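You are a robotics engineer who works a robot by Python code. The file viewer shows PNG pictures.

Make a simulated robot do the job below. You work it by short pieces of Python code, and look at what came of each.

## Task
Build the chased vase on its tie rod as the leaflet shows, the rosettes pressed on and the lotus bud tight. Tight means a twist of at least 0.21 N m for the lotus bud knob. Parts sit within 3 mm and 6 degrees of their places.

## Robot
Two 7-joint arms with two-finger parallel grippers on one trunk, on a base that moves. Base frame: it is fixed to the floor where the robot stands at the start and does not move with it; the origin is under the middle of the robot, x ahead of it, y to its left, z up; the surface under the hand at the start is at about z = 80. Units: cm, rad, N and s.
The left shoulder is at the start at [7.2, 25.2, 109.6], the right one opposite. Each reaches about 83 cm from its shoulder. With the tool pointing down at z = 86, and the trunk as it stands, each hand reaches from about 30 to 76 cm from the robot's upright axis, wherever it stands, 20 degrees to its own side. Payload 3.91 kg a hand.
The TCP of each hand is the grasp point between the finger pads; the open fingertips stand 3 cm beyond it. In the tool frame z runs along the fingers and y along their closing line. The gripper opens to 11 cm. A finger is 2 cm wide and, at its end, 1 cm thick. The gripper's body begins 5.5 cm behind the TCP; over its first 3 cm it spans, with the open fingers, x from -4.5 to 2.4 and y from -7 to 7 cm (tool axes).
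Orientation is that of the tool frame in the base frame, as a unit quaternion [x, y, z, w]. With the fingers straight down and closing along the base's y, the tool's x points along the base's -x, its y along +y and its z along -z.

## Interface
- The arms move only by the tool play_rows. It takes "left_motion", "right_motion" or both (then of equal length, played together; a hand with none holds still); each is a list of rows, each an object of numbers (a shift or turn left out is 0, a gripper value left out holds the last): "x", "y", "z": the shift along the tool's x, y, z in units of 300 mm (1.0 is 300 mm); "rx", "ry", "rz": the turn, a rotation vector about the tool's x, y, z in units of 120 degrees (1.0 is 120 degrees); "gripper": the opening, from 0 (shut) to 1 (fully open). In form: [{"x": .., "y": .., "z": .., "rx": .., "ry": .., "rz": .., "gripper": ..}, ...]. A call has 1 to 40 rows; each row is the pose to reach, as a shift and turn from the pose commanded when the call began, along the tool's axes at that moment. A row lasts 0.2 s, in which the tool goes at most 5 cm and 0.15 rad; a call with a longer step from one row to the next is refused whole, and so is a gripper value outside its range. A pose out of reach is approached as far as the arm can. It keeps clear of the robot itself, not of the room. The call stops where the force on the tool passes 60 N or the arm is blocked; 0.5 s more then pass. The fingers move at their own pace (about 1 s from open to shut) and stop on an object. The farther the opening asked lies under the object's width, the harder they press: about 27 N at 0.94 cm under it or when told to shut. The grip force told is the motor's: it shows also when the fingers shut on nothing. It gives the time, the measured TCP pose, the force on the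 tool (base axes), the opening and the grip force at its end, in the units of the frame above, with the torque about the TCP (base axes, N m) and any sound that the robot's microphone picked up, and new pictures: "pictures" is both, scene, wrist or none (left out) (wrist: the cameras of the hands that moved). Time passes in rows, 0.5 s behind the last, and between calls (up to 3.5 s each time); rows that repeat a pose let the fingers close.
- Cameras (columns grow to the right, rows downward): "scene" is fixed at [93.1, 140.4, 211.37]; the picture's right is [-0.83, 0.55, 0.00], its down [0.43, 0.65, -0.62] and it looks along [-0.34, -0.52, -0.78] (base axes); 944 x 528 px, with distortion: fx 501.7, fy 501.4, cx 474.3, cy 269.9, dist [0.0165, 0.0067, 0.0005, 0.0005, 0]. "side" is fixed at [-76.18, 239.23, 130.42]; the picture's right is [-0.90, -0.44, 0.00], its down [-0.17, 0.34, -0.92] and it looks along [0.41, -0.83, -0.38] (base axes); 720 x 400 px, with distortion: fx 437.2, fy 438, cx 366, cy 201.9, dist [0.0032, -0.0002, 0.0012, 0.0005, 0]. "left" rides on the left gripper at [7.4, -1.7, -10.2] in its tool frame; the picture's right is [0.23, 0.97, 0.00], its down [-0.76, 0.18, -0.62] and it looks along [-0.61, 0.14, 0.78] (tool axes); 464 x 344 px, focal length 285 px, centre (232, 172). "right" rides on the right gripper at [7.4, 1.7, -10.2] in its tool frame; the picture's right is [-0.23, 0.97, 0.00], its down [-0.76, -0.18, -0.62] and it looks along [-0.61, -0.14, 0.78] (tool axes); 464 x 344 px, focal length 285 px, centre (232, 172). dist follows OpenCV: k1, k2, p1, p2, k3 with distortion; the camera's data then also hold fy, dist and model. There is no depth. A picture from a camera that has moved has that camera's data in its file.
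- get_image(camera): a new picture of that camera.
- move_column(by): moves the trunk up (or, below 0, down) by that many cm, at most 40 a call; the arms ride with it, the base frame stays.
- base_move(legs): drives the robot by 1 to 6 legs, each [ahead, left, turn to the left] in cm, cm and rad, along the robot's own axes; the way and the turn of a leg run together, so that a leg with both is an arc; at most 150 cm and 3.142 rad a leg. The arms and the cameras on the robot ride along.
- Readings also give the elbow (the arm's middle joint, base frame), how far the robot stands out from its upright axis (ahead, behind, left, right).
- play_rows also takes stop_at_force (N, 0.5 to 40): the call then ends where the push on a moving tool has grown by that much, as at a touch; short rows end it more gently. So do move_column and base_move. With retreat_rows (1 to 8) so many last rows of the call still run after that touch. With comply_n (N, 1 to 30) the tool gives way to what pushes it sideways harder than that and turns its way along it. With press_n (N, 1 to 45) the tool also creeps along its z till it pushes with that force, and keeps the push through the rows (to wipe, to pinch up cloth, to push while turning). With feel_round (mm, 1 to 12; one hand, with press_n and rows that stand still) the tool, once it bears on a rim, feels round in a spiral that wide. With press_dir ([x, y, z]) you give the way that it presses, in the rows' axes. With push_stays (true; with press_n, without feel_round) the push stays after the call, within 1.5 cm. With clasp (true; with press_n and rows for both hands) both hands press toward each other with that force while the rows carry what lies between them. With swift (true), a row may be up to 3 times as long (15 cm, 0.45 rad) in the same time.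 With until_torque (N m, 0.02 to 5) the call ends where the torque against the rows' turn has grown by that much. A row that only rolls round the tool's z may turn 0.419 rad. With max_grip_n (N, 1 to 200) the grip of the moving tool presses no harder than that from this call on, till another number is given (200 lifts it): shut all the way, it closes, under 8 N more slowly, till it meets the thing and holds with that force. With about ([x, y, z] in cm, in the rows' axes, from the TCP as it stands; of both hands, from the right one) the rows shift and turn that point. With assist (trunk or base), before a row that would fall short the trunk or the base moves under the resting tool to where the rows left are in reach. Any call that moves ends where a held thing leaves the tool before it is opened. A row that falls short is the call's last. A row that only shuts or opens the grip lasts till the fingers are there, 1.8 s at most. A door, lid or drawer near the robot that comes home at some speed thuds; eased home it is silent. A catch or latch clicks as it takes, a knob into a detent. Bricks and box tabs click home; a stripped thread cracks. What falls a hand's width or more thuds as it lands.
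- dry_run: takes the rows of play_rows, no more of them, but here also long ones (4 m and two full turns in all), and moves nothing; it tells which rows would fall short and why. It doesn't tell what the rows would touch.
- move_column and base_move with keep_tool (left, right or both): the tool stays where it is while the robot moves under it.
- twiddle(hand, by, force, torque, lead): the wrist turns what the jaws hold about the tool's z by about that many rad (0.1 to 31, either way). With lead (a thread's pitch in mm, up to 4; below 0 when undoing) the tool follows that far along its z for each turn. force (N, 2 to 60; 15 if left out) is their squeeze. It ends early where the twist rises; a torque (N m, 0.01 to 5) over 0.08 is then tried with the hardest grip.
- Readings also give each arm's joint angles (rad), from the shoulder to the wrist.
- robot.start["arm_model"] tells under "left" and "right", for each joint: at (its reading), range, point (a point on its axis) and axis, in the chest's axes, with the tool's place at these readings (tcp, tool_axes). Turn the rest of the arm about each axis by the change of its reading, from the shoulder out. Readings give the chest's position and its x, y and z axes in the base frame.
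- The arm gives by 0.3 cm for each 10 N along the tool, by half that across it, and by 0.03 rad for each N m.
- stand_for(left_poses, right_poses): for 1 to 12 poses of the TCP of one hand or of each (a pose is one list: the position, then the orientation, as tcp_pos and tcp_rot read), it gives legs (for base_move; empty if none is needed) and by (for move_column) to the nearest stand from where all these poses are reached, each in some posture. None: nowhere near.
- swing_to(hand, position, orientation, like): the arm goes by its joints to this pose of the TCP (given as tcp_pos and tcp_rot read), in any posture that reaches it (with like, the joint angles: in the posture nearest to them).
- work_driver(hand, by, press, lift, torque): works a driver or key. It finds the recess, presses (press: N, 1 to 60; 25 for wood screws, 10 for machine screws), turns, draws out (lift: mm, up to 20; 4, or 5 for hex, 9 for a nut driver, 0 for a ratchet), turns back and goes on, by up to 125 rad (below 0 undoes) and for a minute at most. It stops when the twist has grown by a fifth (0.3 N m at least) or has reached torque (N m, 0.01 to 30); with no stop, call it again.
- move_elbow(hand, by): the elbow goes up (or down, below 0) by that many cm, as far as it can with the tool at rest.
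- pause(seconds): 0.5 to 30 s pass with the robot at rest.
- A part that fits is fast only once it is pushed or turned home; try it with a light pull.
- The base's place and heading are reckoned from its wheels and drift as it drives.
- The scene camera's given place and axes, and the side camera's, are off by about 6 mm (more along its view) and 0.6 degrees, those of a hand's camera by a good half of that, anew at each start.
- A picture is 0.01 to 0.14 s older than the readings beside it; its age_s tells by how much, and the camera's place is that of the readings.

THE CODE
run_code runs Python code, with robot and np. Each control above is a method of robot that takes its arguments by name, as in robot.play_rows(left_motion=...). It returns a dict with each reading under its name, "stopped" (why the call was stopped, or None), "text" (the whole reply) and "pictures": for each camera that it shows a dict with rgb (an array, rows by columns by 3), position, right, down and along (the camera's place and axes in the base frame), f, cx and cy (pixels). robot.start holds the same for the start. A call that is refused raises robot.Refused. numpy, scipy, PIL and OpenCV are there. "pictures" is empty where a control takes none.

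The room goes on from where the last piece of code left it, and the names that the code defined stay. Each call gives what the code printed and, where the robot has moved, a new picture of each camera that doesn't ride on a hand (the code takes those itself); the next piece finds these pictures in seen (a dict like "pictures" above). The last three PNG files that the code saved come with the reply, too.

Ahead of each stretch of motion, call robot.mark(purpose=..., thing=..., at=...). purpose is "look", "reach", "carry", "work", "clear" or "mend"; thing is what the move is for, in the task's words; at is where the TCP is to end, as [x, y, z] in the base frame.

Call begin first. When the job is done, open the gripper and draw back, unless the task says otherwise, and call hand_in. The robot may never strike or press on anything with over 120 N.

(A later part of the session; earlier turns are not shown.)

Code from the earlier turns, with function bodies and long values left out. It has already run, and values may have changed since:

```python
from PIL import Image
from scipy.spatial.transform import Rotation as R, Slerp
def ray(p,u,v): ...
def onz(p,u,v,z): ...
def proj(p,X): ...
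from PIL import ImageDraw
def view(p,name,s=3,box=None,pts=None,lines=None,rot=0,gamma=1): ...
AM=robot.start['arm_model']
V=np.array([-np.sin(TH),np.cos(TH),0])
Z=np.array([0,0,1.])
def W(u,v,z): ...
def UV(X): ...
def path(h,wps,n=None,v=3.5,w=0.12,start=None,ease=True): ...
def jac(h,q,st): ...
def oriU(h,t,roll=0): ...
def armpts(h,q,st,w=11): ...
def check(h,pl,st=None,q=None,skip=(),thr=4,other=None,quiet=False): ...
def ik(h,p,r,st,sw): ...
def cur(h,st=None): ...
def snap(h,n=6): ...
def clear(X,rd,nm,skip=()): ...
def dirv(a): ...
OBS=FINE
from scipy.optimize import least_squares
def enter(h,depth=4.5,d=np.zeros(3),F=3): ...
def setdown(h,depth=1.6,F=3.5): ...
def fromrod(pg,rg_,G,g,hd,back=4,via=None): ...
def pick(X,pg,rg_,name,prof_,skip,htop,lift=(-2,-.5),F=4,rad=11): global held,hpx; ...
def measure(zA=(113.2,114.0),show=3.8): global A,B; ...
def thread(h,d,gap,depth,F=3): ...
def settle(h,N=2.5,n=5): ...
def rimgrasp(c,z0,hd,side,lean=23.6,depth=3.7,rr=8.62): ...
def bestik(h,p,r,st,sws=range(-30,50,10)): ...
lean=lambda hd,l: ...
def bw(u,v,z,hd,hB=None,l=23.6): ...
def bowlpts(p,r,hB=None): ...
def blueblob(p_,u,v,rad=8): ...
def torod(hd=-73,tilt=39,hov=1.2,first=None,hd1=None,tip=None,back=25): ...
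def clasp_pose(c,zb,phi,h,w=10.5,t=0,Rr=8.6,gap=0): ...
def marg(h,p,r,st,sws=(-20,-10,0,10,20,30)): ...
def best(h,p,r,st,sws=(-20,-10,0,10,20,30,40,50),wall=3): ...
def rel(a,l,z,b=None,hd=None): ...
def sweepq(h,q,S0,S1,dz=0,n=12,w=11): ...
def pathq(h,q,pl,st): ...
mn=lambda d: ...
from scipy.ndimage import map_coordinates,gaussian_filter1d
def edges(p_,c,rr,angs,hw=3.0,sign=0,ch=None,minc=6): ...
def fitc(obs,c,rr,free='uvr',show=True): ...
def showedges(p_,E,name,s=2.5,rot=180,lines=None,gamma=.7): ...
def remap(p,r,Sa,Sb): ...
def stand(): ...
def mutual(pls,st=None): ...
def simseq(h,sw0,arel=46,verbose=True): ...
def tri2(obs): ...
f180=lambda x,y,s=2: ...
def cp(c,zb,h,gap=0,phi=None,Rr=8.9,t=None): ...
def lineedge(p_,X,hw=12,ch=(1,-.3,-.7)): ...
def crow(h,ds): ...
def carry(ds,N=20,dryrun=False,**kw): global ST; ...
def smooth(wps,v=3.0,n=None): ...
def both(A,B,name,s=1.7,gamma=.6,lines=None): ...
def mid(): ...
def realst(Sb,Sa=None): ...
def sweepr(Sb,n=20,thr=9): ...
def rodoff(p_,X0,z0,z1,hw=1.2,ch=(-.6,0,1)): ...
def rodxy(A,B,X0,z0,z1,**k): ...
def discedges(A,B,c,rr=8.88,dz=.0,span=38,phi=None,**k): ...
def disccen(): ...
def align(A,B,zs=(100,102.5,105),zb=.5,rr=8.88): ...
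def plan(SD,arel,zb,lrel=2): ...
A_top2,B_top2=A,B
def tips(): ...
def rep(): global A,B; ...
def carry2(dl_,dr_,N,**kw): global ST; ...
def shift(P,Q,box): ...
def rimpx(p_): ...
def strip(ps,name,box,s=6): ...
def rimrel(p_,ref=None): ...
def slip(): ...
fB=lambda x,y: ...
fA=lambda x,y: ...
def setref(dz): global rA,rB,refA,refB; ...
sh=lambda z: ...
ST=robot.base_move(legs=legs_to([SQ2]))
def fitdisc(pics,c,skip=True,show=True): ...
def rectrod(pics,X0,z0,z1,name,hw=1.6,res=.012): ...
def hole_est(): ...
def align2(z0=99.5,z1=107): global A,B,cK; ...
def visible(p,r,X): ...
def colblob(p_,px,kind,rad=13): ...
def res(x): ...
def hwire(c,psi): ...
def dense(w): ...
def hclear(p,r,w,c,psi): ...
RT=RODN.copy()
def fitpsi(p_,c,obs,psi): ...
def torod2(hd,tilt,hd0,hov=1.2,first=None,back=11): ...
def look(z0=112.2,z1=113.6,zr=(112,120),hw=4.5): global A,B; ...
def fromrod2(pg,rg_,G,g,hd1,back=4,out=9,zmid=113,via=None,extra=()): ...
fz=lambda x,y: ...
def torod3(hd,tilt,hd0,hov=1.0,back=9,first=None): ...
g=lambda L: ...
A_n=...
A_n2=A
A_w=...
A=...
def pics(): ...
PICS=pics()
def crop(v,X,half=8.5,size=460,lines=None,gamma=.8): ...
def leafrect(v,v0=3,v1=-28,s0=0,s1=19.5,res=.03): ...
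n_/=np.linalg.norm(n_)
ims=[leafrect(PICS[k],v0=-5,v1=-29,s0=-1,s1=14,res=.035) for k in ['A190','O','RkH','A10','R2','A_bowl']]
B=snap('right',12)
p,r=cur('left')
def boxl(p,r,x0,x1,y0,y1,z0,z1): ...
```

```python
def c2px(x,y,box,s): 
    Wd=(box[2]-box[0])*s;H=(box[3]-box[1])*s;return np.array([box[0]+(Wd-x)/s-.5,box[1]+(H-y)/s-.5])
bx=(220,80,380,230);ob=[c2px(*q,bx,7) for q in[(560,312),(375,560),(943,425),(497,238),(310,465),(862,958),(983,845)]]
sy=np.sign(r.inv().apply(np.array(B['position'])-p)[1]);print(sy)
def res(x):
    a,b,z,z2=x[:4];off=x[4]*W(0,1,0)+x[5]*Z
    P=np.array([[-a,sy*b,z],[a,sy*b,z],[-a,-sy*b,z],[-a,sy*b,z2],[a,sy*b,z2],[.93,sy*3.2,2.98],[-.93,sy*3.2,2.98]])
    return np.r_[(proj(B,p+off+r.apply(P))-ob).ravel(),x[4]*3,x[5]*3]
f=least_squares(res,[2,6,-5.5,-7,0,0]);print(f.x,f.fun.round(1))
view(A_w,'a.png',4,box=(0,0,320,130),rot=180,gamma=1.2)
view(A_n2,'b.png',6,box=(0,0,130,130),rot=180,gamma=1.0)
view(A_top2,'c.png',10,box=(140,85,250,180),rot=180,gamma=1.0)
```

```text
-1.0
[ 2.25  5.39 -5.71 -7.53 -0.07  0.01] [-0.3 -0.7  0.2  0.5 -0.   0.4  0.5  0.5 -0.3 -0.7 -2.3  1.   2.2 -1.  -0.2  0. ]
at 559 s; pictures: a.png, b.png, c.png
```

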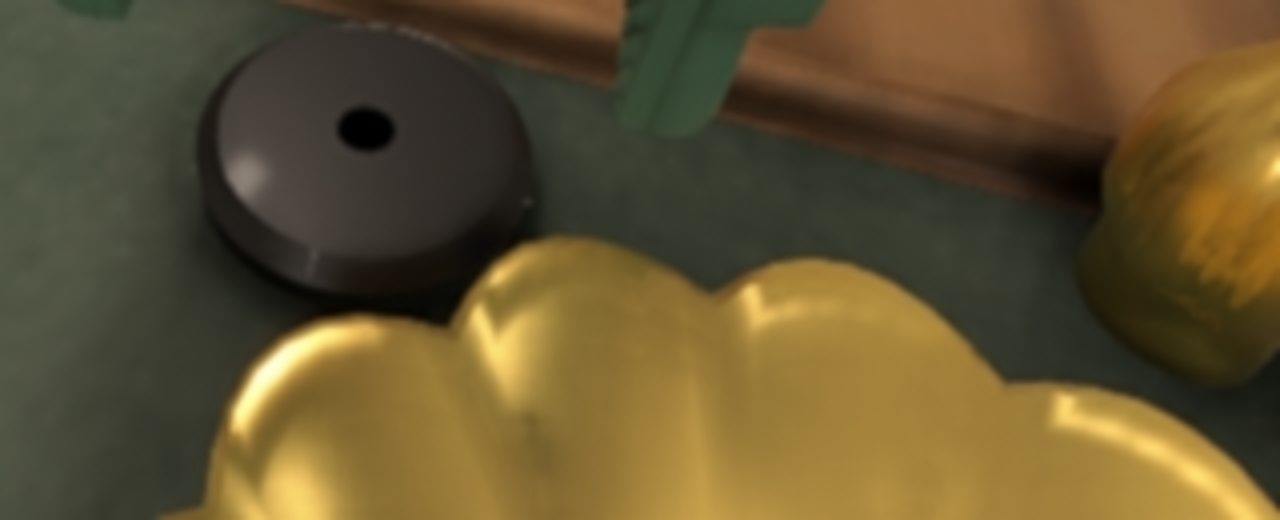

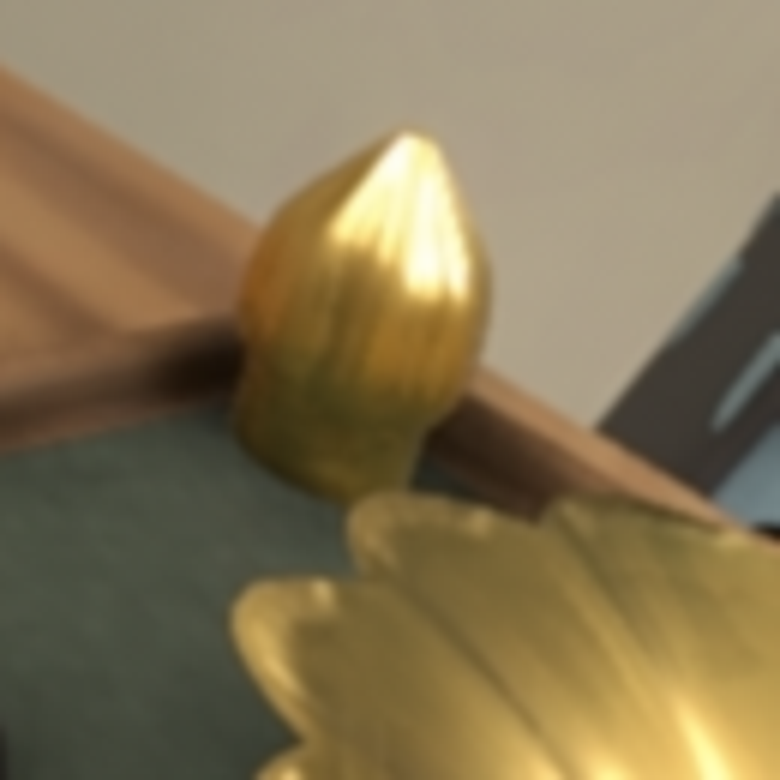

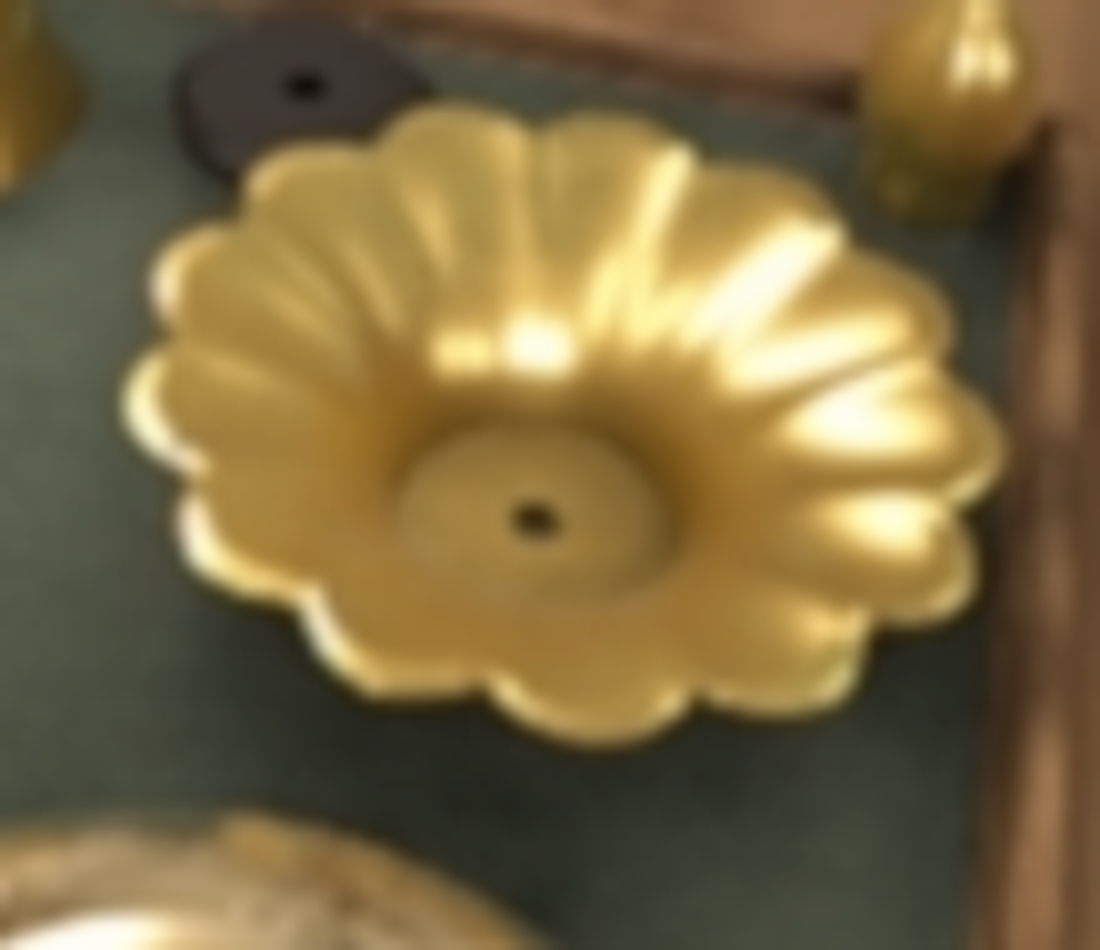

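```python
A=snap('left',30);PICS['Anow']=A
X=W(63.9,-26.5,82.9);L=[]
for k,v in PICS.items():
    if np.asarray(v['rgb']).shape[1]!=464: continue
    d=X-np.array(v['position']);dist=d@np.array(v['along'])
    if dist<0:continue
    px=proj(v,X)[0]
    if -10<px[0]<474 and -10<px[1]<235:
        a=proj(v,X+V)[0]-px;b=proj(v,X+W(.485,0,.874))[0]-px;L.append((round(float(np.sqrt(abs(a[0]*b[1]-a[1]*b[0]))),1),k,px.round(0).tolist()))
L=sorted(L)[::-1];print(L[:14])
ks=[x[1] for x in L[:11]]+['Anow']
ims=[leafrect(PICS[k],v0=-25.5,v1=-37.5,s0=-1,s1=11,res=.035) for k in ks]
ims=[np.asarray(Image.fromarray((255*(i/255.)**.8).astype(np.uint8))) for i in ims]
Image.fromarray(np.vstack([np.hstack(ims[i:i+4]) for i in range(0,12,4)])).save('a.png');print(ks)
view(PICS['Lk'],'b.png',8,box=(45,0,155,85))
```

```text
[(13.8, 'A10', [447.0, 111.0]), (12.0, 'F4', [437.0, 228.0]), (11.9, 'F3', [435.0, 229.0]), (11.9, 'F2', [434.0, 230.0]), (11.6, 'F1', [429.0, 209.0]), (7.8, 'A_disc', [451.0, 32.0]), (7.8, 'A190', [255.0, 207.0]), (7.2, 'A_bowl', [341.0, 28.0]), (6.4, 'p_', [195.0, 174.0]), (6.2, 'B_disc', [105.0, 152.0]), (5.7, 'R0', [105.0, 172.0]), (5.7, 'C0', [102.0, 173.0]), (5.2, 'R1', [-2.0, 177.0]), (4.6, 'Lk3', [226.0, 226.0])]
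['A10', 'F4', 'F3', 'F2', 'F1', 'A_disc', 'A190', 'A_bowl', 'p_', 'B_disc', 'R0', 'Anow']
at 559 s; pictures: a.png, b.png
```

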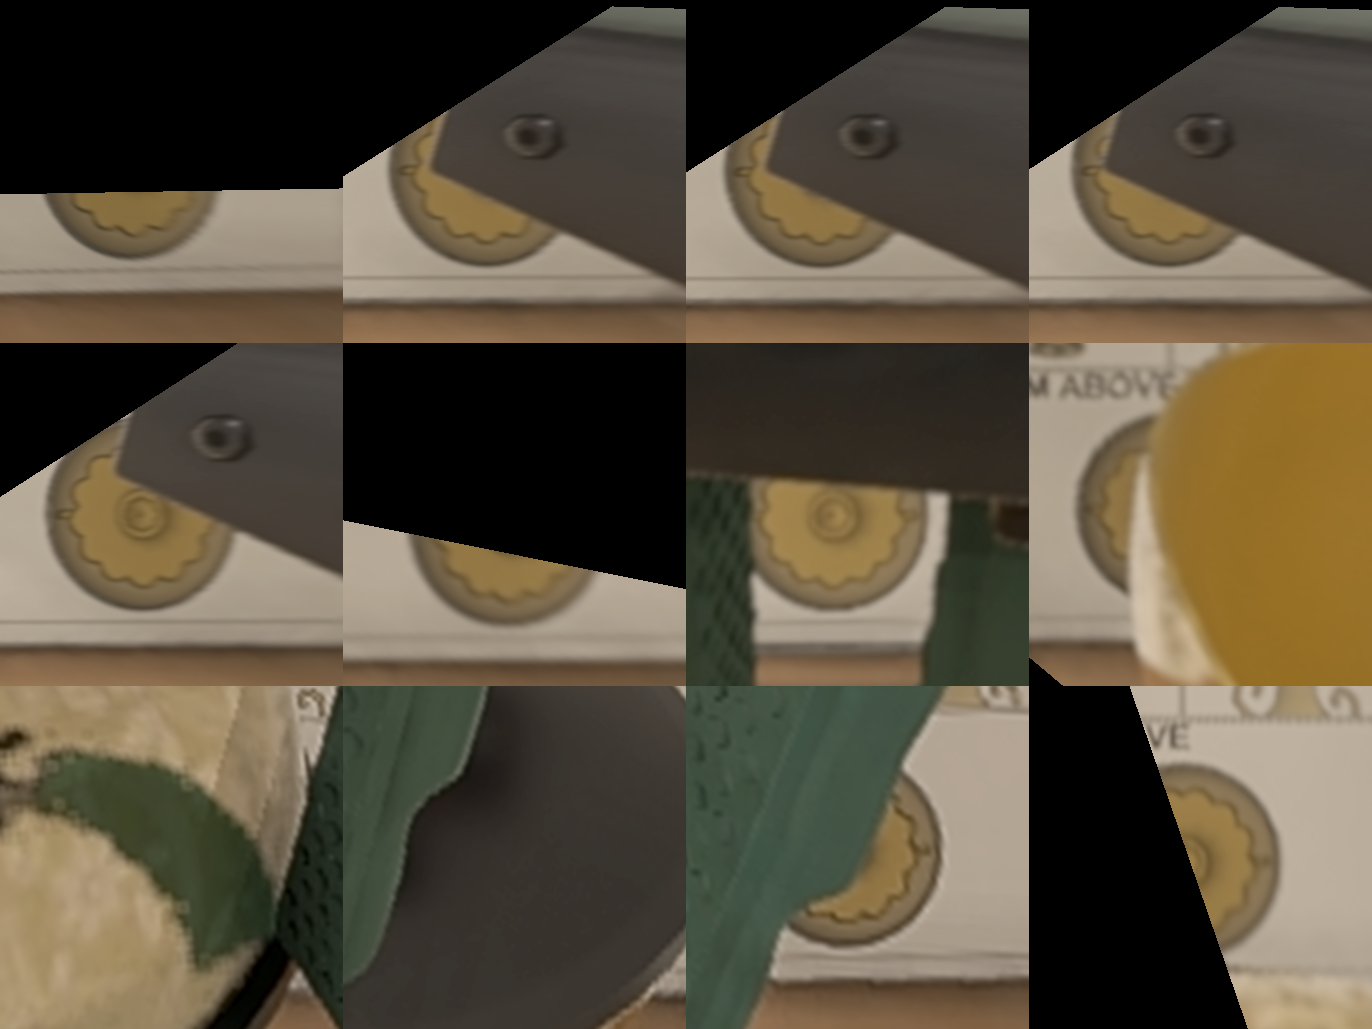

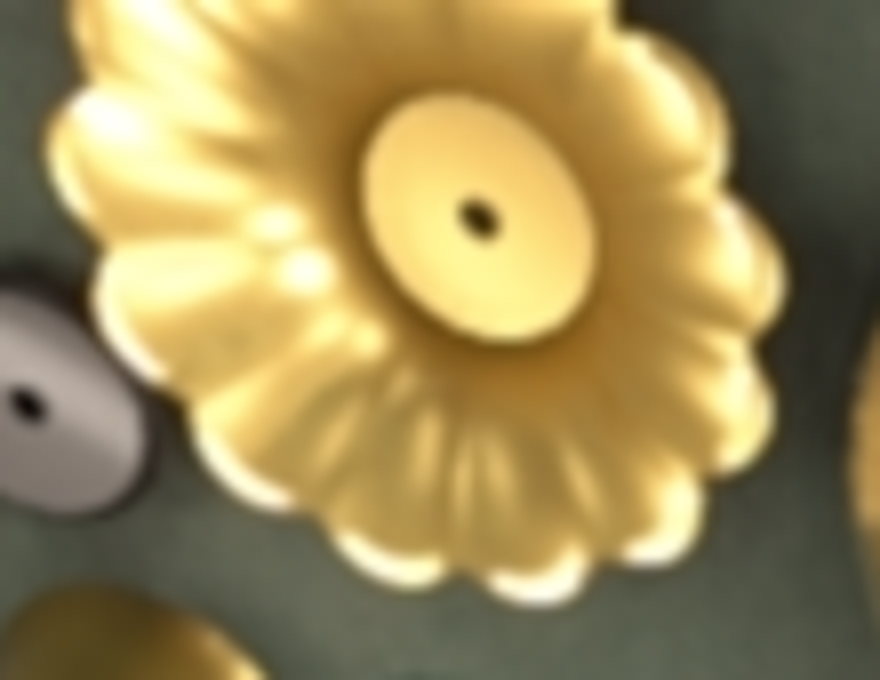

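```python
def polar(im,c,r0,r1,n=1440,m=220):
    th=np.radians(np.linspace(0,360,n,endpoint=False));rr=np.linspace(r1,r0,m)
    x=c[0]+rr[:,None]*np.cos(th)[None];y=c[1]-rr[:,None]*np.sin(th)[None]
    o=np.stack([map_coordinates(im[...,k].astype(float),[y,x],order=1) for k in range(3)],-1);I=Image.fromarray(o.astype(np.uint8));d=ImageDraw.Draw(I)
    for a in range(0,360,30):d.line((a*4,m-25,a*4,m),fill=(0,255,255));d.text((a*4+2,m-12),str(a),fill=(0,255,255))
    return np.asarray(I)
rows=[polar(ims[4],(141.5,171.5),45,100),polar(ims[6],(148,172),45,100),polar(ims[11],(157,175),45,100),polar(ims[10],(165,165),45,100)]
Image.fromarray(np.vstack(rows)).save('a.png')
NO={'A_w':[c2px(*q,(0,0,320,130),4) for q in[(207,508),(452,325),(716,295),(1003,382)]],
'A_n2':[c2px(*q,(0,0,130,130),6) for q in[(305,745),(358,578),(540,522)]],
'A_n':[c2px(*q,(0,0,110,150),6) for q in[(293,507),(187,348),(228,262),(392,240)]],
'A_top2':[c2px(*q,(140,85,250,180),10) for q in[(240,218),(378,148),(533,128),(700,165),(845,245),(945,370),(950,510),(870,622),(693,695),(487,683),(300,598),(200,475),(165,345)]]}
for z in(84.2,):
  for k,L in NO.items():
    P=np.array([UV(onz(PICS[k],*q,z))[:2] for q in L]);c=np.array([45.5,25.95])
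    if k=='A_top2':c=P.mean(0);print(c)
    print(k,np.degrees(np.arctan2(*(P-c).T[::-1])).round(1),np.linalg.norm(P-c,axis=1).round(2))
```

```text
A_w [ -22.   -50.5  -78.  -104.7] [6.02 6.15 6.2  6.27]
A_n2 [ -52.6  -80.4 -108.3] [6.05 6.3  6.55]
A_n [ -24.7  -53.7  -81.3 -109.7] [5.8  6.05 6.39 6.67]
[45.46 25.81]
A_top2 [ -21.4  -50.1  -76.5 -104.  -131.3 -159.9  172.   146.2  116.8   89.3   61.1   35.1    8.9] [6.14 6.07 6.14 6.05 6.1  6.17 6.1  6.07 6.08 6.05 6.08 6.01 6.21]
at 559 s; pictures: a.png
```

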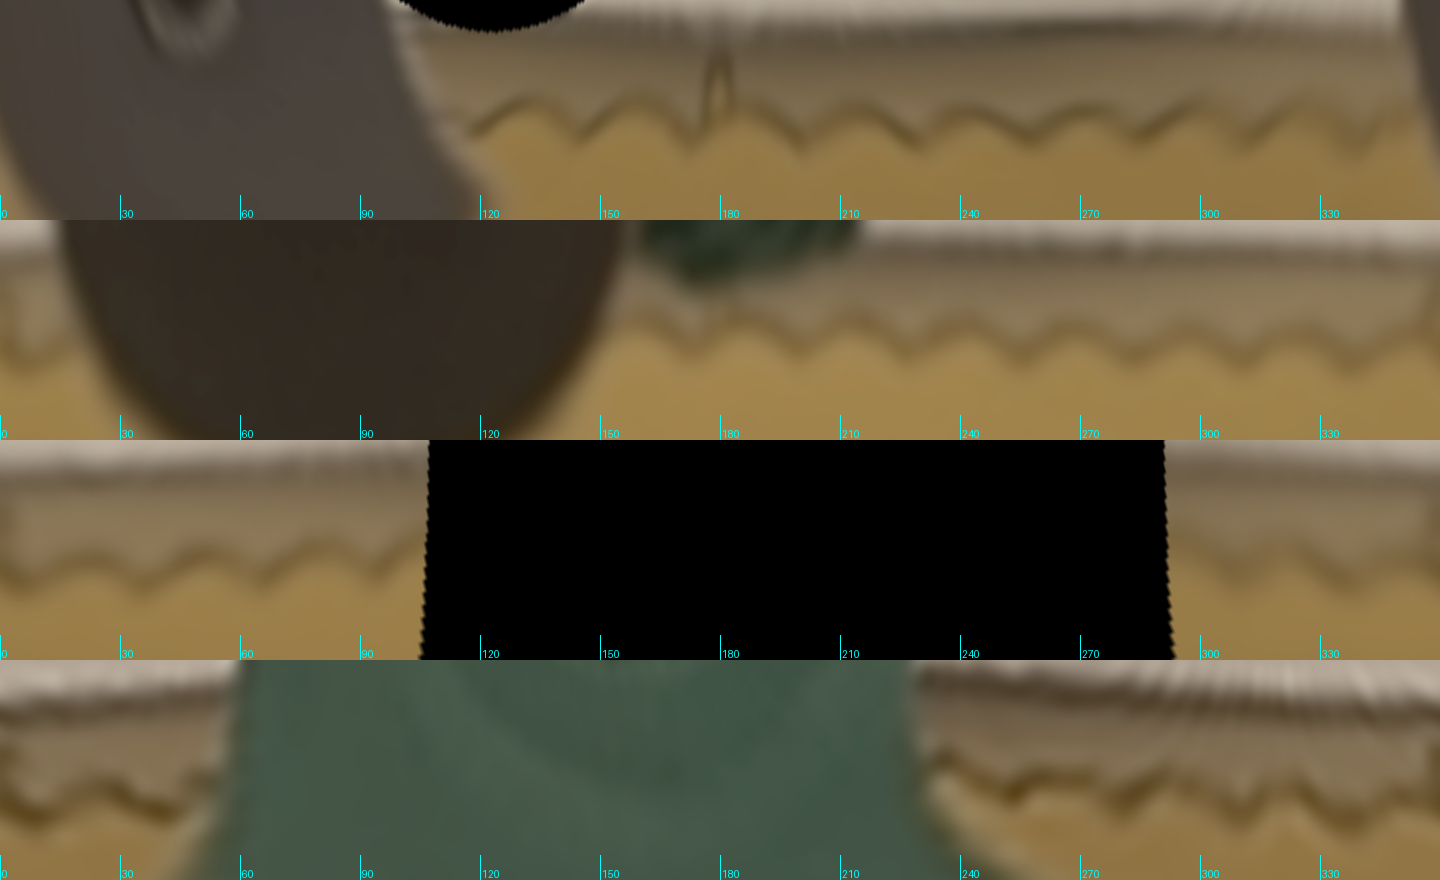

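```python
def lr(k,v0,v1,s0,s1,size):
    res=(s1-s0)/size;a=leafrect(PICS[k],v0=v0,v1=v1,s0=s0,s1=s1,res=res)[:size].astype(float);a=a/np.percentile(a,95,axis=(0,1))*235;return (255*(np.clip(a,0,255)/255)**.75).astype(np.uint8)
row=[lr(k,-12,-17.3,.3,9.3,780) for k in['A190','O','RkH']]
Image.fromarray(np.hstack(row)).save('a.png')
ims2=[leafrect(PICS[k],v0=3,v1=-37,s0=-1,s1=27,res=.03) for k in['R2']]
Image.fromarray(ims2[0]).save('b.png')
Image.fromarray(leafrect(PICS['R0'],v0=3,v1=-37,s0=-1,s1=27,res=.03)).save('c.png')
```

```text
at 559 s; pictures: a.png, b.png, c.png
```

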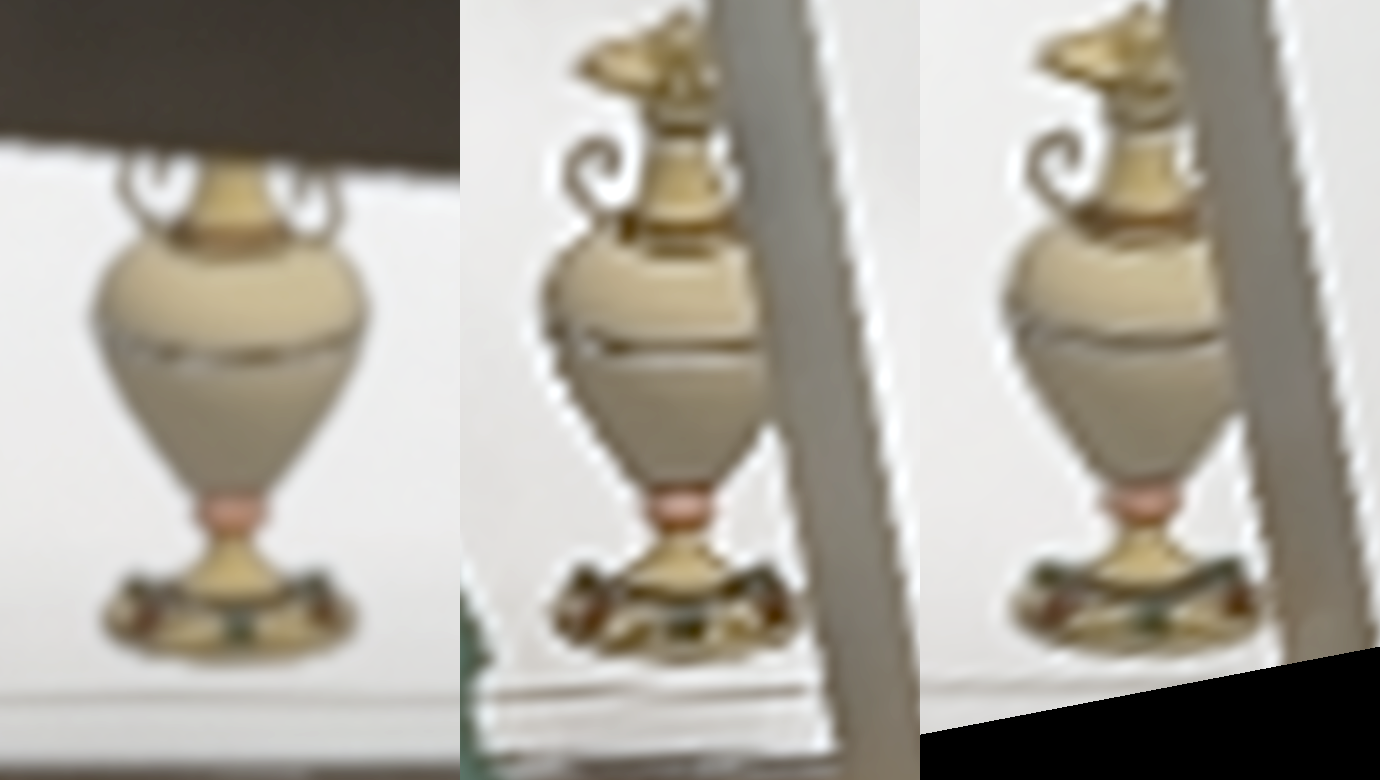

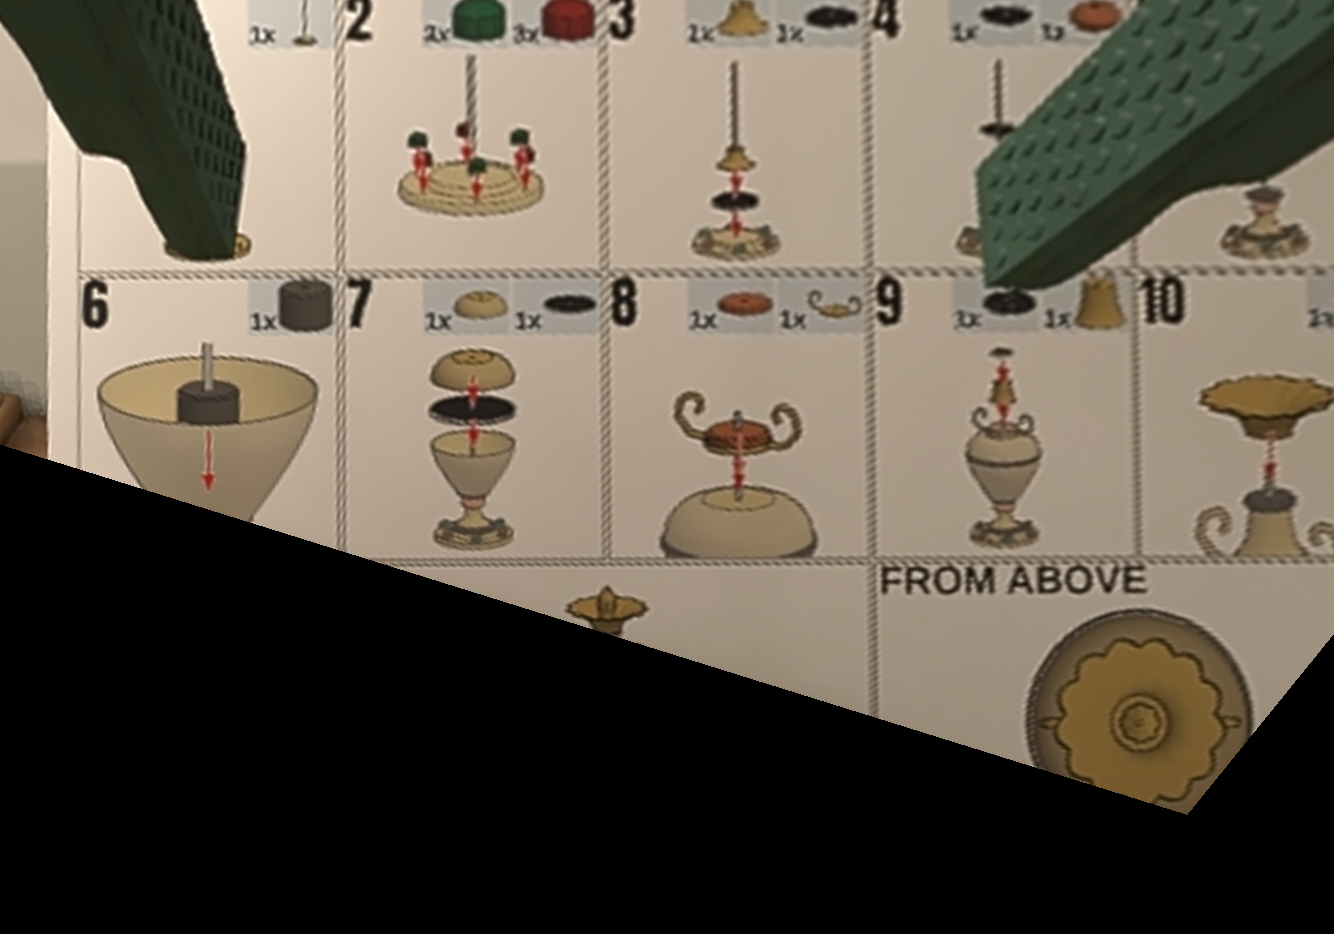

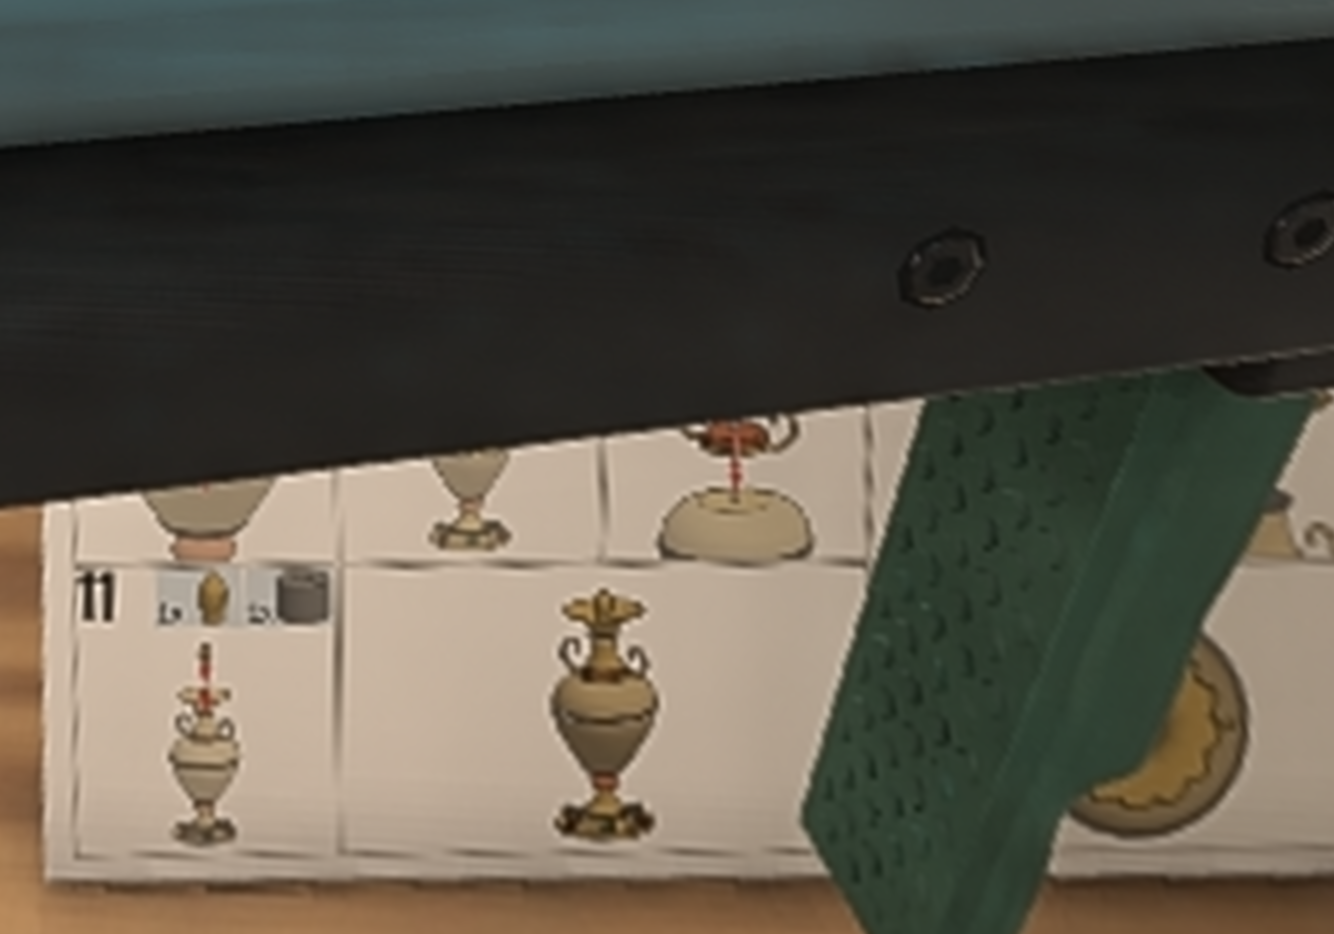

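```python
idx={'A_w':[0,1,2,3],'A_n2':[1,2,3],'A_n':[0,1,2,3],'A_top2':list(range(13))};LB=360/13
def res(x):
    o=[]
    for k,L in NO.items():
        off=W(x[5],x[6],0) if k=='A_top2' else 0
        for i,q in zip(idx[k],L):o+=list(proj(PICS[k],W(x[0],x[1],x[2])+off+x[3]*dirv(x[4]-i*LB))[0]-q)
    return np.r_[o,x[5]*2,x[6]*2]
f=least_squares(res,[45.5,25.95,84.2,6.1,-22,0,0],loss='soft_l1');print(f.x,np.abs(f.fun).max(),f.fun[:22].round(1));xd=f.x
cD=W(xd[0],xd[1],0)
def inplane(pic,px,ang):
    o,d=ray(pic,*px);n=dirv(ang+90);P=o+d*((cD-o)@n)/(d@n);return round(float((P-cD)@dirv(ang)),2),round(float(P[2]-80.85),2)
for ang,L in((xd[4]-2*LB,[(358,578),(400,592),(435,622),(470,660),(520,728),(558,778)]),(xd[4]-3*LB,[(540,522),(580,570),(620,625),(660,700)])):
    print([inplane(A_n2,c2px(*q,(0,0,130,130),6),ang) for q in L])
print([inplane(A_n,c2px(*q,(0,0,110,150),6),xd[4]-3*LB) for q in[(392,240),(440,280),(480,330),(520,390)]])
print(UV(onz(A_top2,*c2px(535,520,(140,85,250,180),10),81.1)-W(xd[5],xd[6],0)))
im=leafrect(PICS['R2'],v0=-32.2,v1=-38,s0=12.5,s1=16.5,res=.005);im2=leafrect(PICS['Anow'],v0=-33,v1=-38.8,s0=12.5,s1=16.5,res=.005)
Image.fromarray(im).save('a.png');Image.fromarray(im2).save('b.png')
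```

```text
[ 45.4   25.87  84.37   6.08 -20.92   0.07   0.1 ] 2.2782115242328302 [-0.1  2.3  0.2  0.3  0.2  1.2 -1.4  0.6 -0.5 -1.  -0.9 -1.2  0.2 -1.6 -0.  -0.1 -0.3 -0.2 -1.3 -0.6  1.  -0.7]
[(6.14, 3.56), (5.76, 3.69), (5.4, 3.6), (5.04, 3.44), (4.49, 3.09), (4.09, 2.85)]
[(6.1, 3.63), (5.52, 3.5), (4.95, 3.32), (4.34, 2.96)]
[(6.01, 3.61), (5.21, 3.49), (4.52, 3.21), (3.83, 2.83)]
[45.43 25.75 81.1 ]
at 559 s; pictures: a.png, b.png
```

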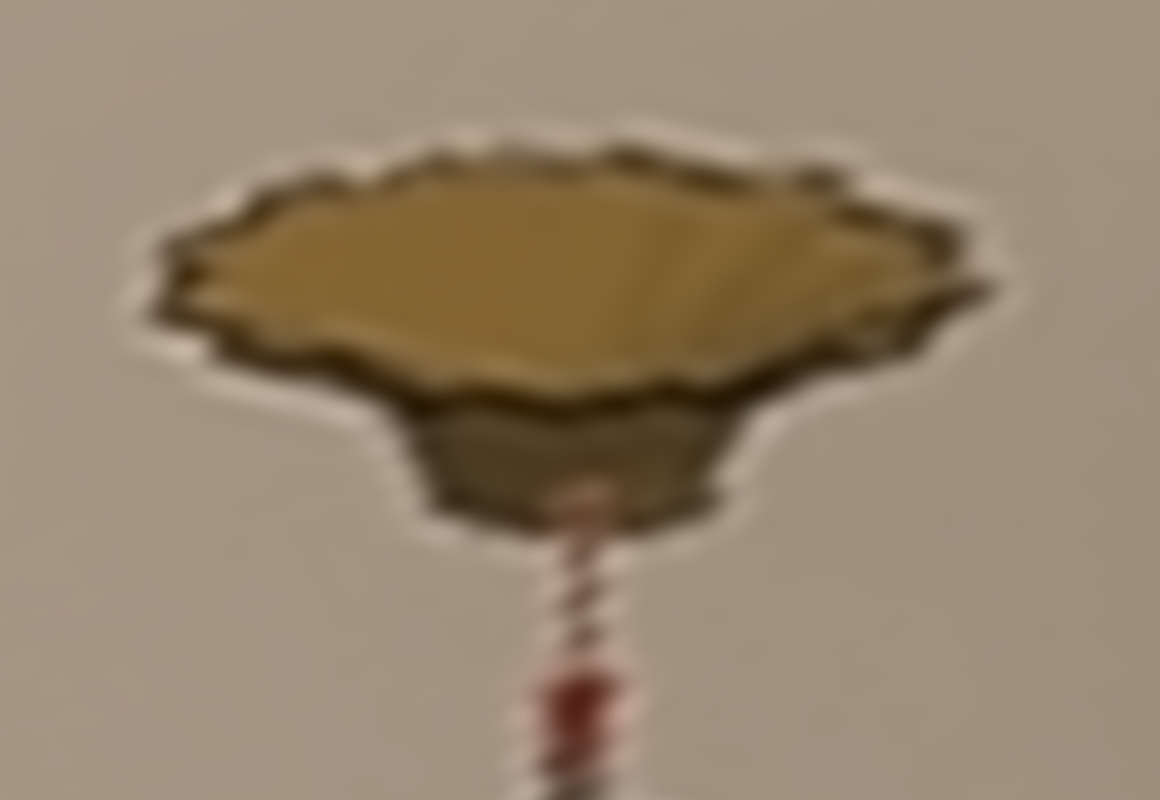

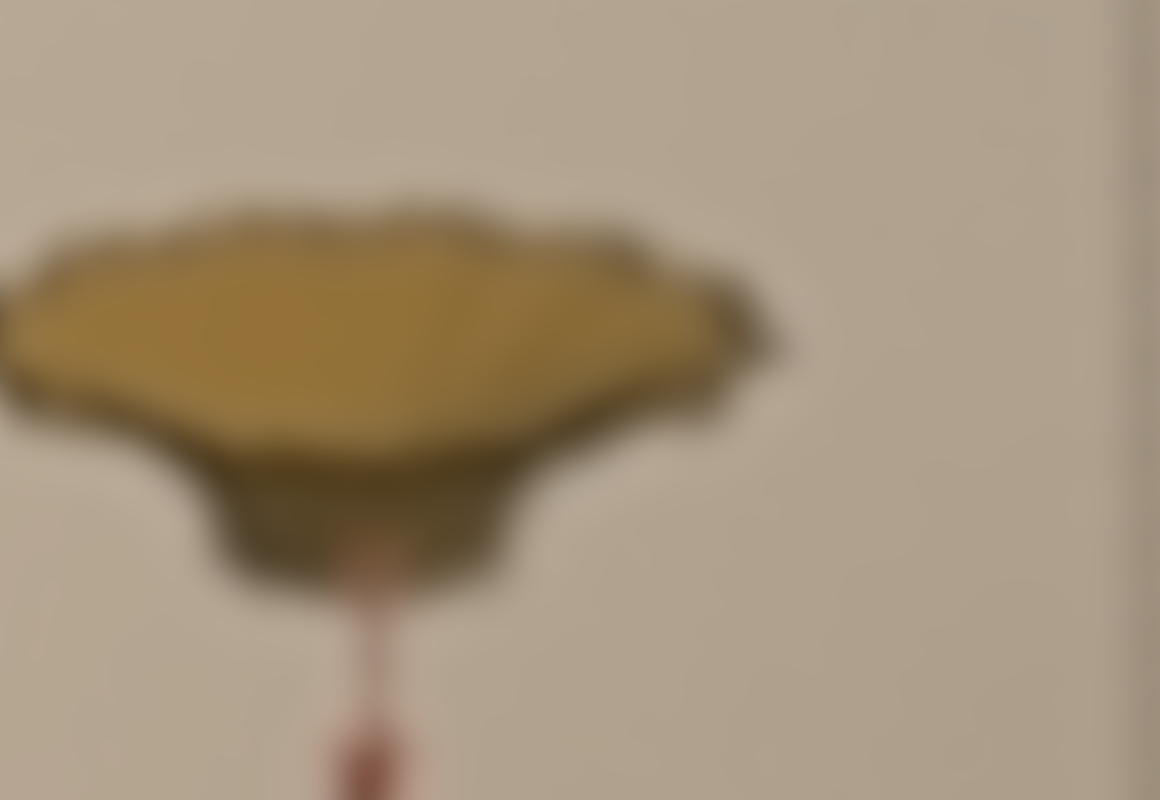

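```python
XD=W(45.42,25.85,80.85);OBS['dish']=(45.42,25.85,6.8,84.5);OBS['stack2']=(47.7,-22.2,2.6,113.35)
def dishgrasp(c,al,slope,side,depth=2.6,dl_=5):
    r=oriU(al-180,90-slope,90*side);o=dirv(al)
    # mid-wall chord point at the rim, dish tipped by dl_ about its far base edge
    a=np.radians(dl_);x,z=6.75+2.4,3.5;x2,z2=x*np.cos(a)-z*np.sin(a),x*np.sin(a)+z*np.cos(a)
    rim_=c+o*(x2-2.4)+z2*Z
    return rim_+r.apply([0,0,depth-3.0]),r
p0,r0=cur('left')
for al,be in((76,77.9),(48.3,50.2),(103.7,105.6)):
  for side in(1,-1):
    pg,rg=dishgrasp(XD,al,22,side);az=rg.apply([0,0,1]);rm=Slerp([0,1],R.concatenate([r0,rg]))
    pl=path('left',[(p0+W(.3,1,5),r0,.55),(W(50,-5,120),rm(.2),.4),(W(52,22,107),rm(.65),.25),(pg-az*9+2*Z,rg,.25),(pg,rg,.25)],v=4,w=.125)
    print(al,side,'cam',UV(rg.apply([7.4,-1.7,-10.2])+pg).round(1),'corner',min((pg+rg.apply([0,s*5.5,-5.6]))[2] for s in(1,-1))-80.85)
    q=check('left',pl,thr=3,skip=('dish','stack'))
    p2,r2=dishgrasp(RT+1*Z,be,17,side,dl_=0)
    pp=path('left',[(pg+8*Z,rg),(W(51,12,112),r2),(W(50,0,122),r2),(p2,r2),(p2-4.3*Z,r2)],start=(pg,rg));check('left',pp,q=q,thr=3,skip=('dish','stack'))
```

```text
76 1 cam [56.7 40.4 87.5] corner 1.4322848498403147
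left n 24 err 11.34 0.040 q [ 2.69  2.55 -2.51  1.89  1.93 -1.43 -2.98] margin 0.02 j2 dq 0.48 elb [ 25.  55. 102.] {'rod': (0.7, 'finger', 0)}
left n 23 err 10.08 0.037 q [ 1.93  0.84 -1.97  1.85  2.81 -0.09 -2.75] margin 0.02 j1 dq 0.54 elb [ 54.  32. 130.] {}
76 -1 cam [42.  42.8 90.7] corner 1.4322848498403147
left n 24 err 6.66 0.013 q [ 1.84  1.99 -2.55  1.8   2.84 -0.97 -0.71] margin 0.02 j3 dq 0.34 elb [ 33.  62. 122.] {'rod': (0.7, 'finger', 0)}
left n 23 err 5.48 0.011 q [ 1.83  0.86 -1.85  1.86  2.21 -0.13  0.94] margin 0.02 j3 dq 0.20 elb [ 54.  33. 128.] {}
48.3 1 cam [62.2 33.5 87.5] corner 1.4322848498403147
left n 23 err 14.55 0.041 q [ 2.95  2.55 -2.51  1.83  1.94 -1.99 -2.98] margin 0.02 j6 dq 0.95 elb [ 29.  50. 100.] {'rod': (0.8, 'finger', 0)}
left n 23 err 12.66 0.037 q [ 1.64  0.67 -1.57  1.28  2.77 -0.95 -2.98] margin 0.02 j6 dq 0.82 elb [ 54.  26. 124.] {}
48.3 -1 cam [50.3 42.4 90.7] corner 1.4322848498403147
left n 23 err 0.04 0.000 q [ 0.43  1.36 -1.21  1.31  2.83 -1.33 -0.9 ] margin 0.03 j5 dq 0.17 elb [ 45.  53. 117.] {'rod': (0.8, 'finger', 0), 'table': (-0.3, 'rail', 22), 'slat1': (0.4, 'rail', 22)}
left n 23 err 11.34 0.070 q [-1.13  2.31  1.33  1.68  2.84 -0.74  0.35] margin 0.02 j1 dq 0.89 elb [ 54.  33. 133.] {'table': (0.9, 'rail', 0), 'slat1': (1.5, 'rail', 0)}
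103.7 1 cam [48.6 44.  87.5] corner 1.4322848498403147
left n 24 err 12.56 0.046 q [ 2.29  2.55 -2.55  2.09  2.02 -0.73 -2.98] margin 0.02 j2 dq 0.60 elb [ 19.  60. 109.] {'rod': (0.8, 'finger', 0)}
left n 23 err 8.73 0.034 q [-0.81  2.55  0.6   2.17  2.84  0.72 -2.32] margin 0.02 j2 dq 0.63 elb [ 51.  28. 141.] {}
103.7 -1 cam [34.5 39.3 90.7] corner 1.4322848498403147
left n 25 err 5.28 0.008 q [ 2.13  2.55 -2.55  1.93  2.39 -0.8  -0.29] margin 0.02 j2 dq 0.33 elb [ 17.  61. 113.] {'rod': (0.7, 'finger', 0)}
left n 23 err 5.83 0.026 q [-0.81  2.55  0.6   2.17  2.84  0.72  0.82] margin 0.02 j2 dq 0.75 elb [ 51.  28. 141.] {}
at 559 s; pictures: none, as the robot has not moved
```

```python
print(AM['left']['range'],AM['right']['range']);print(ST['right_joint angles'],[k for k in ST])
for h in('left','right'):
    pt=jac(h,ST[h+'_joint angles'],ST)[3];print(h,[UV(x).round(1).tolist() for x in pt])
```

```text
[[-1.15192, 2.96706], [-0.40143, 2.56563], [-2.56563, 2.56563], [0.03491, 2.51327], [-2.86234, 2.86234], [-2.00713, 2.00713], [-3.00197, 3.00197]] [[-1.15192, 2.96706], [-0.40143, 2.56563], [-2.56563, 2.56563], [0.03491, 2.51327], [-2.86234, 2.86234], [-2.00713, 2.00713], [-3.00197, 3.00197]]
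[0.583, 0.628, -0.417, 2.15, 1.168, -0.866, -0.009] ['stopped', 'text', 'time', 'left_tcp_pos', 'left_tcp_rot', 'left_ft_force', 'left_mean force', 'left_moment', 'left_gripper_width', 'left_grasp_force', 'left_joint angles', 'left_elbow', 'right_tcp_pos', 'right_tcp_rot', 'right_ft_force', 'right_mean force', 'right_moment', 'right_gripper_width', 'right_grasp_force', 'right_joint angles', 'right_elbow', "left joints allow a turn about the tool's z of", 'trunk travel left (down, up)', 'robot x, y, heading', 'stands out', 'chest position', 'chest axes', 'stops so far', 'pictures']
left [[16.2, 25.9, 125.9], [20.8, 31.1, 125.9], [29.5, 26.4, 125.0], [48.7, 12.8, 124.1], [51.0, 3.2, 126.8], [49.7, -16.4, 134.0], [49.2, -18.0, 128.7]]
right [[-7.9, -1.4, 125.9], [-12.5, -6.7, 125.9], [-13.7, -13.4, 118.6], [-13.9, -30.2, 102.2], [-4.5, -31.9, 106.2], [12.8, -30.6, 117.7], [18.0, -29.2, 116.3]]
at 559 s; pictures: none, as the robot has not moved
```

```python
def allik(h,p,r,st=None,skip=('dish','stack','stack2'),thr=2,sws=range(-80,100,10)):
    st=st or ST;rg=np.array(AM[h]['range']);o=[]
    for sw in sws:
        for q in ik(h,p,r,st,sw):
            X,rd,nm=armpts(h,q,st,2.7);m=np.array([n in('upper','elbow','fore','wrist') for n in nm]);c=clear(X[m],rd[m],[n for n,k in zip(nm,m) if k],skip)
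            o.append((round(float(np.minimum(q-rg[:,0],rg[:,1]-q).min()),2),sw,q.round(2).tolist(),UV(jac(h,q,st)[3][3]).round(0).tolist(),{k:x for k,x in c.items() if x[0]<thr}))
    return sorted(o,key=lambda x:-x[0])
for h,als in(('left',[-7.1,20.6,48.3,76,103.7,131.4]),('right',[-62.5,-90.2,-145.6,-173.3,159])):
  for al in als:
    for side in(1,-1):
        pg,rg=dishgrasp(XD,al,22,side);o=[x for x in allik(h,pg,rg) if not x[4]]
        print(h,al,side,len(o),[x[:4] for x in o[:2]])
```

```text
left -7.1 1 12 [(0.25, 50, [1.36, 0.82, -2.31, 0.94, 2.61, -1.75, 1.91], [53.0, 33.0, 116.0]), (0.25, 50, [1.36, 0.82, -2.31, 0.94, -0.53, 1.75, -1.23], [53.0, 33.0, 116.0])]
left -7.1 -1 12 [(0.25, 50, [1.36, 0.82, -2.31, 0.94, 2.61, -1.75, -1.23], [53.0, 33.0, 116.0]), (0.25, 50, [1.36, 0.82, -2.31, 0.94, -0.53, 1.75, 1.91], [53.0, 33.0, 116.0])]
left 20.6 1 15 [(0.39, 40, [1.11, 1.12, -1.89, 1.07, -0.47, 1.62, -1.01], [50.0, 44.0, 116.0]), (0.37, 50, [1.27, 1.08, -2.19, 1.07, -0.33, 1.58, -1.1], [51.0, 42.0, 117.0])]
left 20.6 -1 15 [(0.39, 40, [1.11, 1.12, -1.89, 1.07, -0.47, 1.62, 2.13], [50.0, 44.0, 116.0]), (0.37, 50, [1.27, 1.08, -2.19, 1.07, -0.33, 1.58, 2.05], [51.0, 42.0, 117.0])]
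left 48.3 1 20 [(0.71, 50, [0.93, 1.36, -1.85, 1.31, -0.15, 1.3, -1.01], [47.0, 51.0, 119.0]), (0.68, 40, [0.44, 1.36, -1.22, 1.31, -0.31, 1.33, -0.9], [45.0, 53.0, 117.0])]
left 48.3 -1 20 [(0.71, 50, [0.93, 1.36, -1.85, 1.31, -0.15, 1.3, 2.13], [47.0, 51.0, 119.0]), (0.68, 40, [0.44, 1.36, -1.22, 1.31, -0.31, 1.33, 2.24], [45.0, 53.0, 117.0])]
left 76 1 23 [(0.62, 60, [-0.54, 1.5, -0.53, 1.6, 0.25, 0.98, -1.21], [42.0, 56.0, 121.0]), (0.56, -20, [-0.52, 0.57, 0.55, 1.6, -1.14, 1.44, -0.25], [23.0, 55.0, 103.0])]
left 76 -1 23 [(0.62, 60, [-0.54, 1.5, -0.53, 1.6, 0.25, 0.98, 1.94], [42.0, 56.0, 121.0]), (0.56, -20, [-0.52, 0.57, 0.55, 1.6, 2.0, -1.44, -0.25], [23.0, 55.0, 103.0])]
left 103.7 1 19 [(0.53, -30, [-0.61, 0.13, 0.76, 1.88, -1.34, 1.24, -0.06], [10.0, 49.0, 100.0]), (0.45, -20, [-0.7, 0.23, 0.67, 1.88, -1.23, 1.1, -0.1], [11.0, 53.0, 103.0])]
left 103.7 -1 19 [(0.53, -30, [-0.61, 0.13, 0.76, 1.88, 1.8, -1.24, -0.06], [10.0, 49.0, 100.0]), (0.45, -20, [-0.7, 0.23, 0.67, 1.88, 1.91, -1.1, -0.1], [11.0, 53.0, 103.0])]
left 131.4 1 25 [(0.41, 90, [-0.65, 1.37, -0.78, 2.11, -1.52, -1.11, 0.83], [39.0, 58.0, 118.0]), (0.41, 90, [-0.65, 1.37, -0.78, 2.11, 1.62, 1.11, -2.32], [39.0, 58.0, 118.0])]
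left 131.4 -1 25 [(0.41, 90, [-0.65, 1.37, -0.78, 2.11, -1.52, -1.11, -2.32], [39.0, 58.0, 118.0]), (0.41, 90, [-0.65, 1.37, -0.78, 2.11, 1.62, 1.11, 0.83], [39.0, 58.0, 118.0])]
right -62.5 1 0 []
right -62.5 -1 0 []
right -90.2 1 0 []
right -90.2 -1 0 []
right -145.6 1 13 [(0.23, -60, [0.54, -0.17, -1.53, 1.34, -0.07, -0.39, 2.08], [3.0, -9.0, 96.0]), (0.23, -50, [0.65, -0.17, -1.65, 1.34, -0.2, -0.41, 2.37], [5.0, -11.0, 98.0])]
right -145.6 -1 13 [(0.23, -60, [0.54, -0.17, -1.53, 1.34, -0.07, -0.39, -1.06], [3.0, -9.0, 96.0]), (0.23, -50, [0.65, -0.17, -1.65, 1.34, -0.2, -0.41, -0.77], [5.0, -11.0, 98.0])]
right -173.3 1 7 [(0.06, -80, [0.28, -0.34, -1.55, 1.21, -0.89, -0.78, 2.75], [0.0, 1.0, 96.0]), (0.06, -80, [0.28, -0.34, -1.55, 1.21, 2.25, 0.78, -0.39], [0.0, 1.0, 96.0])]
right -173.3 -1 7 [(0.06, -80, [0.28, -0.34, -1.55, 1.21, -0.89, -0.78, -0.39], [0.0, 1.0, 96.0]), (0.06, -80, [0.28, -0.34, -1.55, 1.21, 2.25, 0.78, 2.75], [0.0, 1.0, 96.0])]
right 159 1 0 []
right 159 -1 0 []
at 559 s; pictures: none, as the robot has not moved
```

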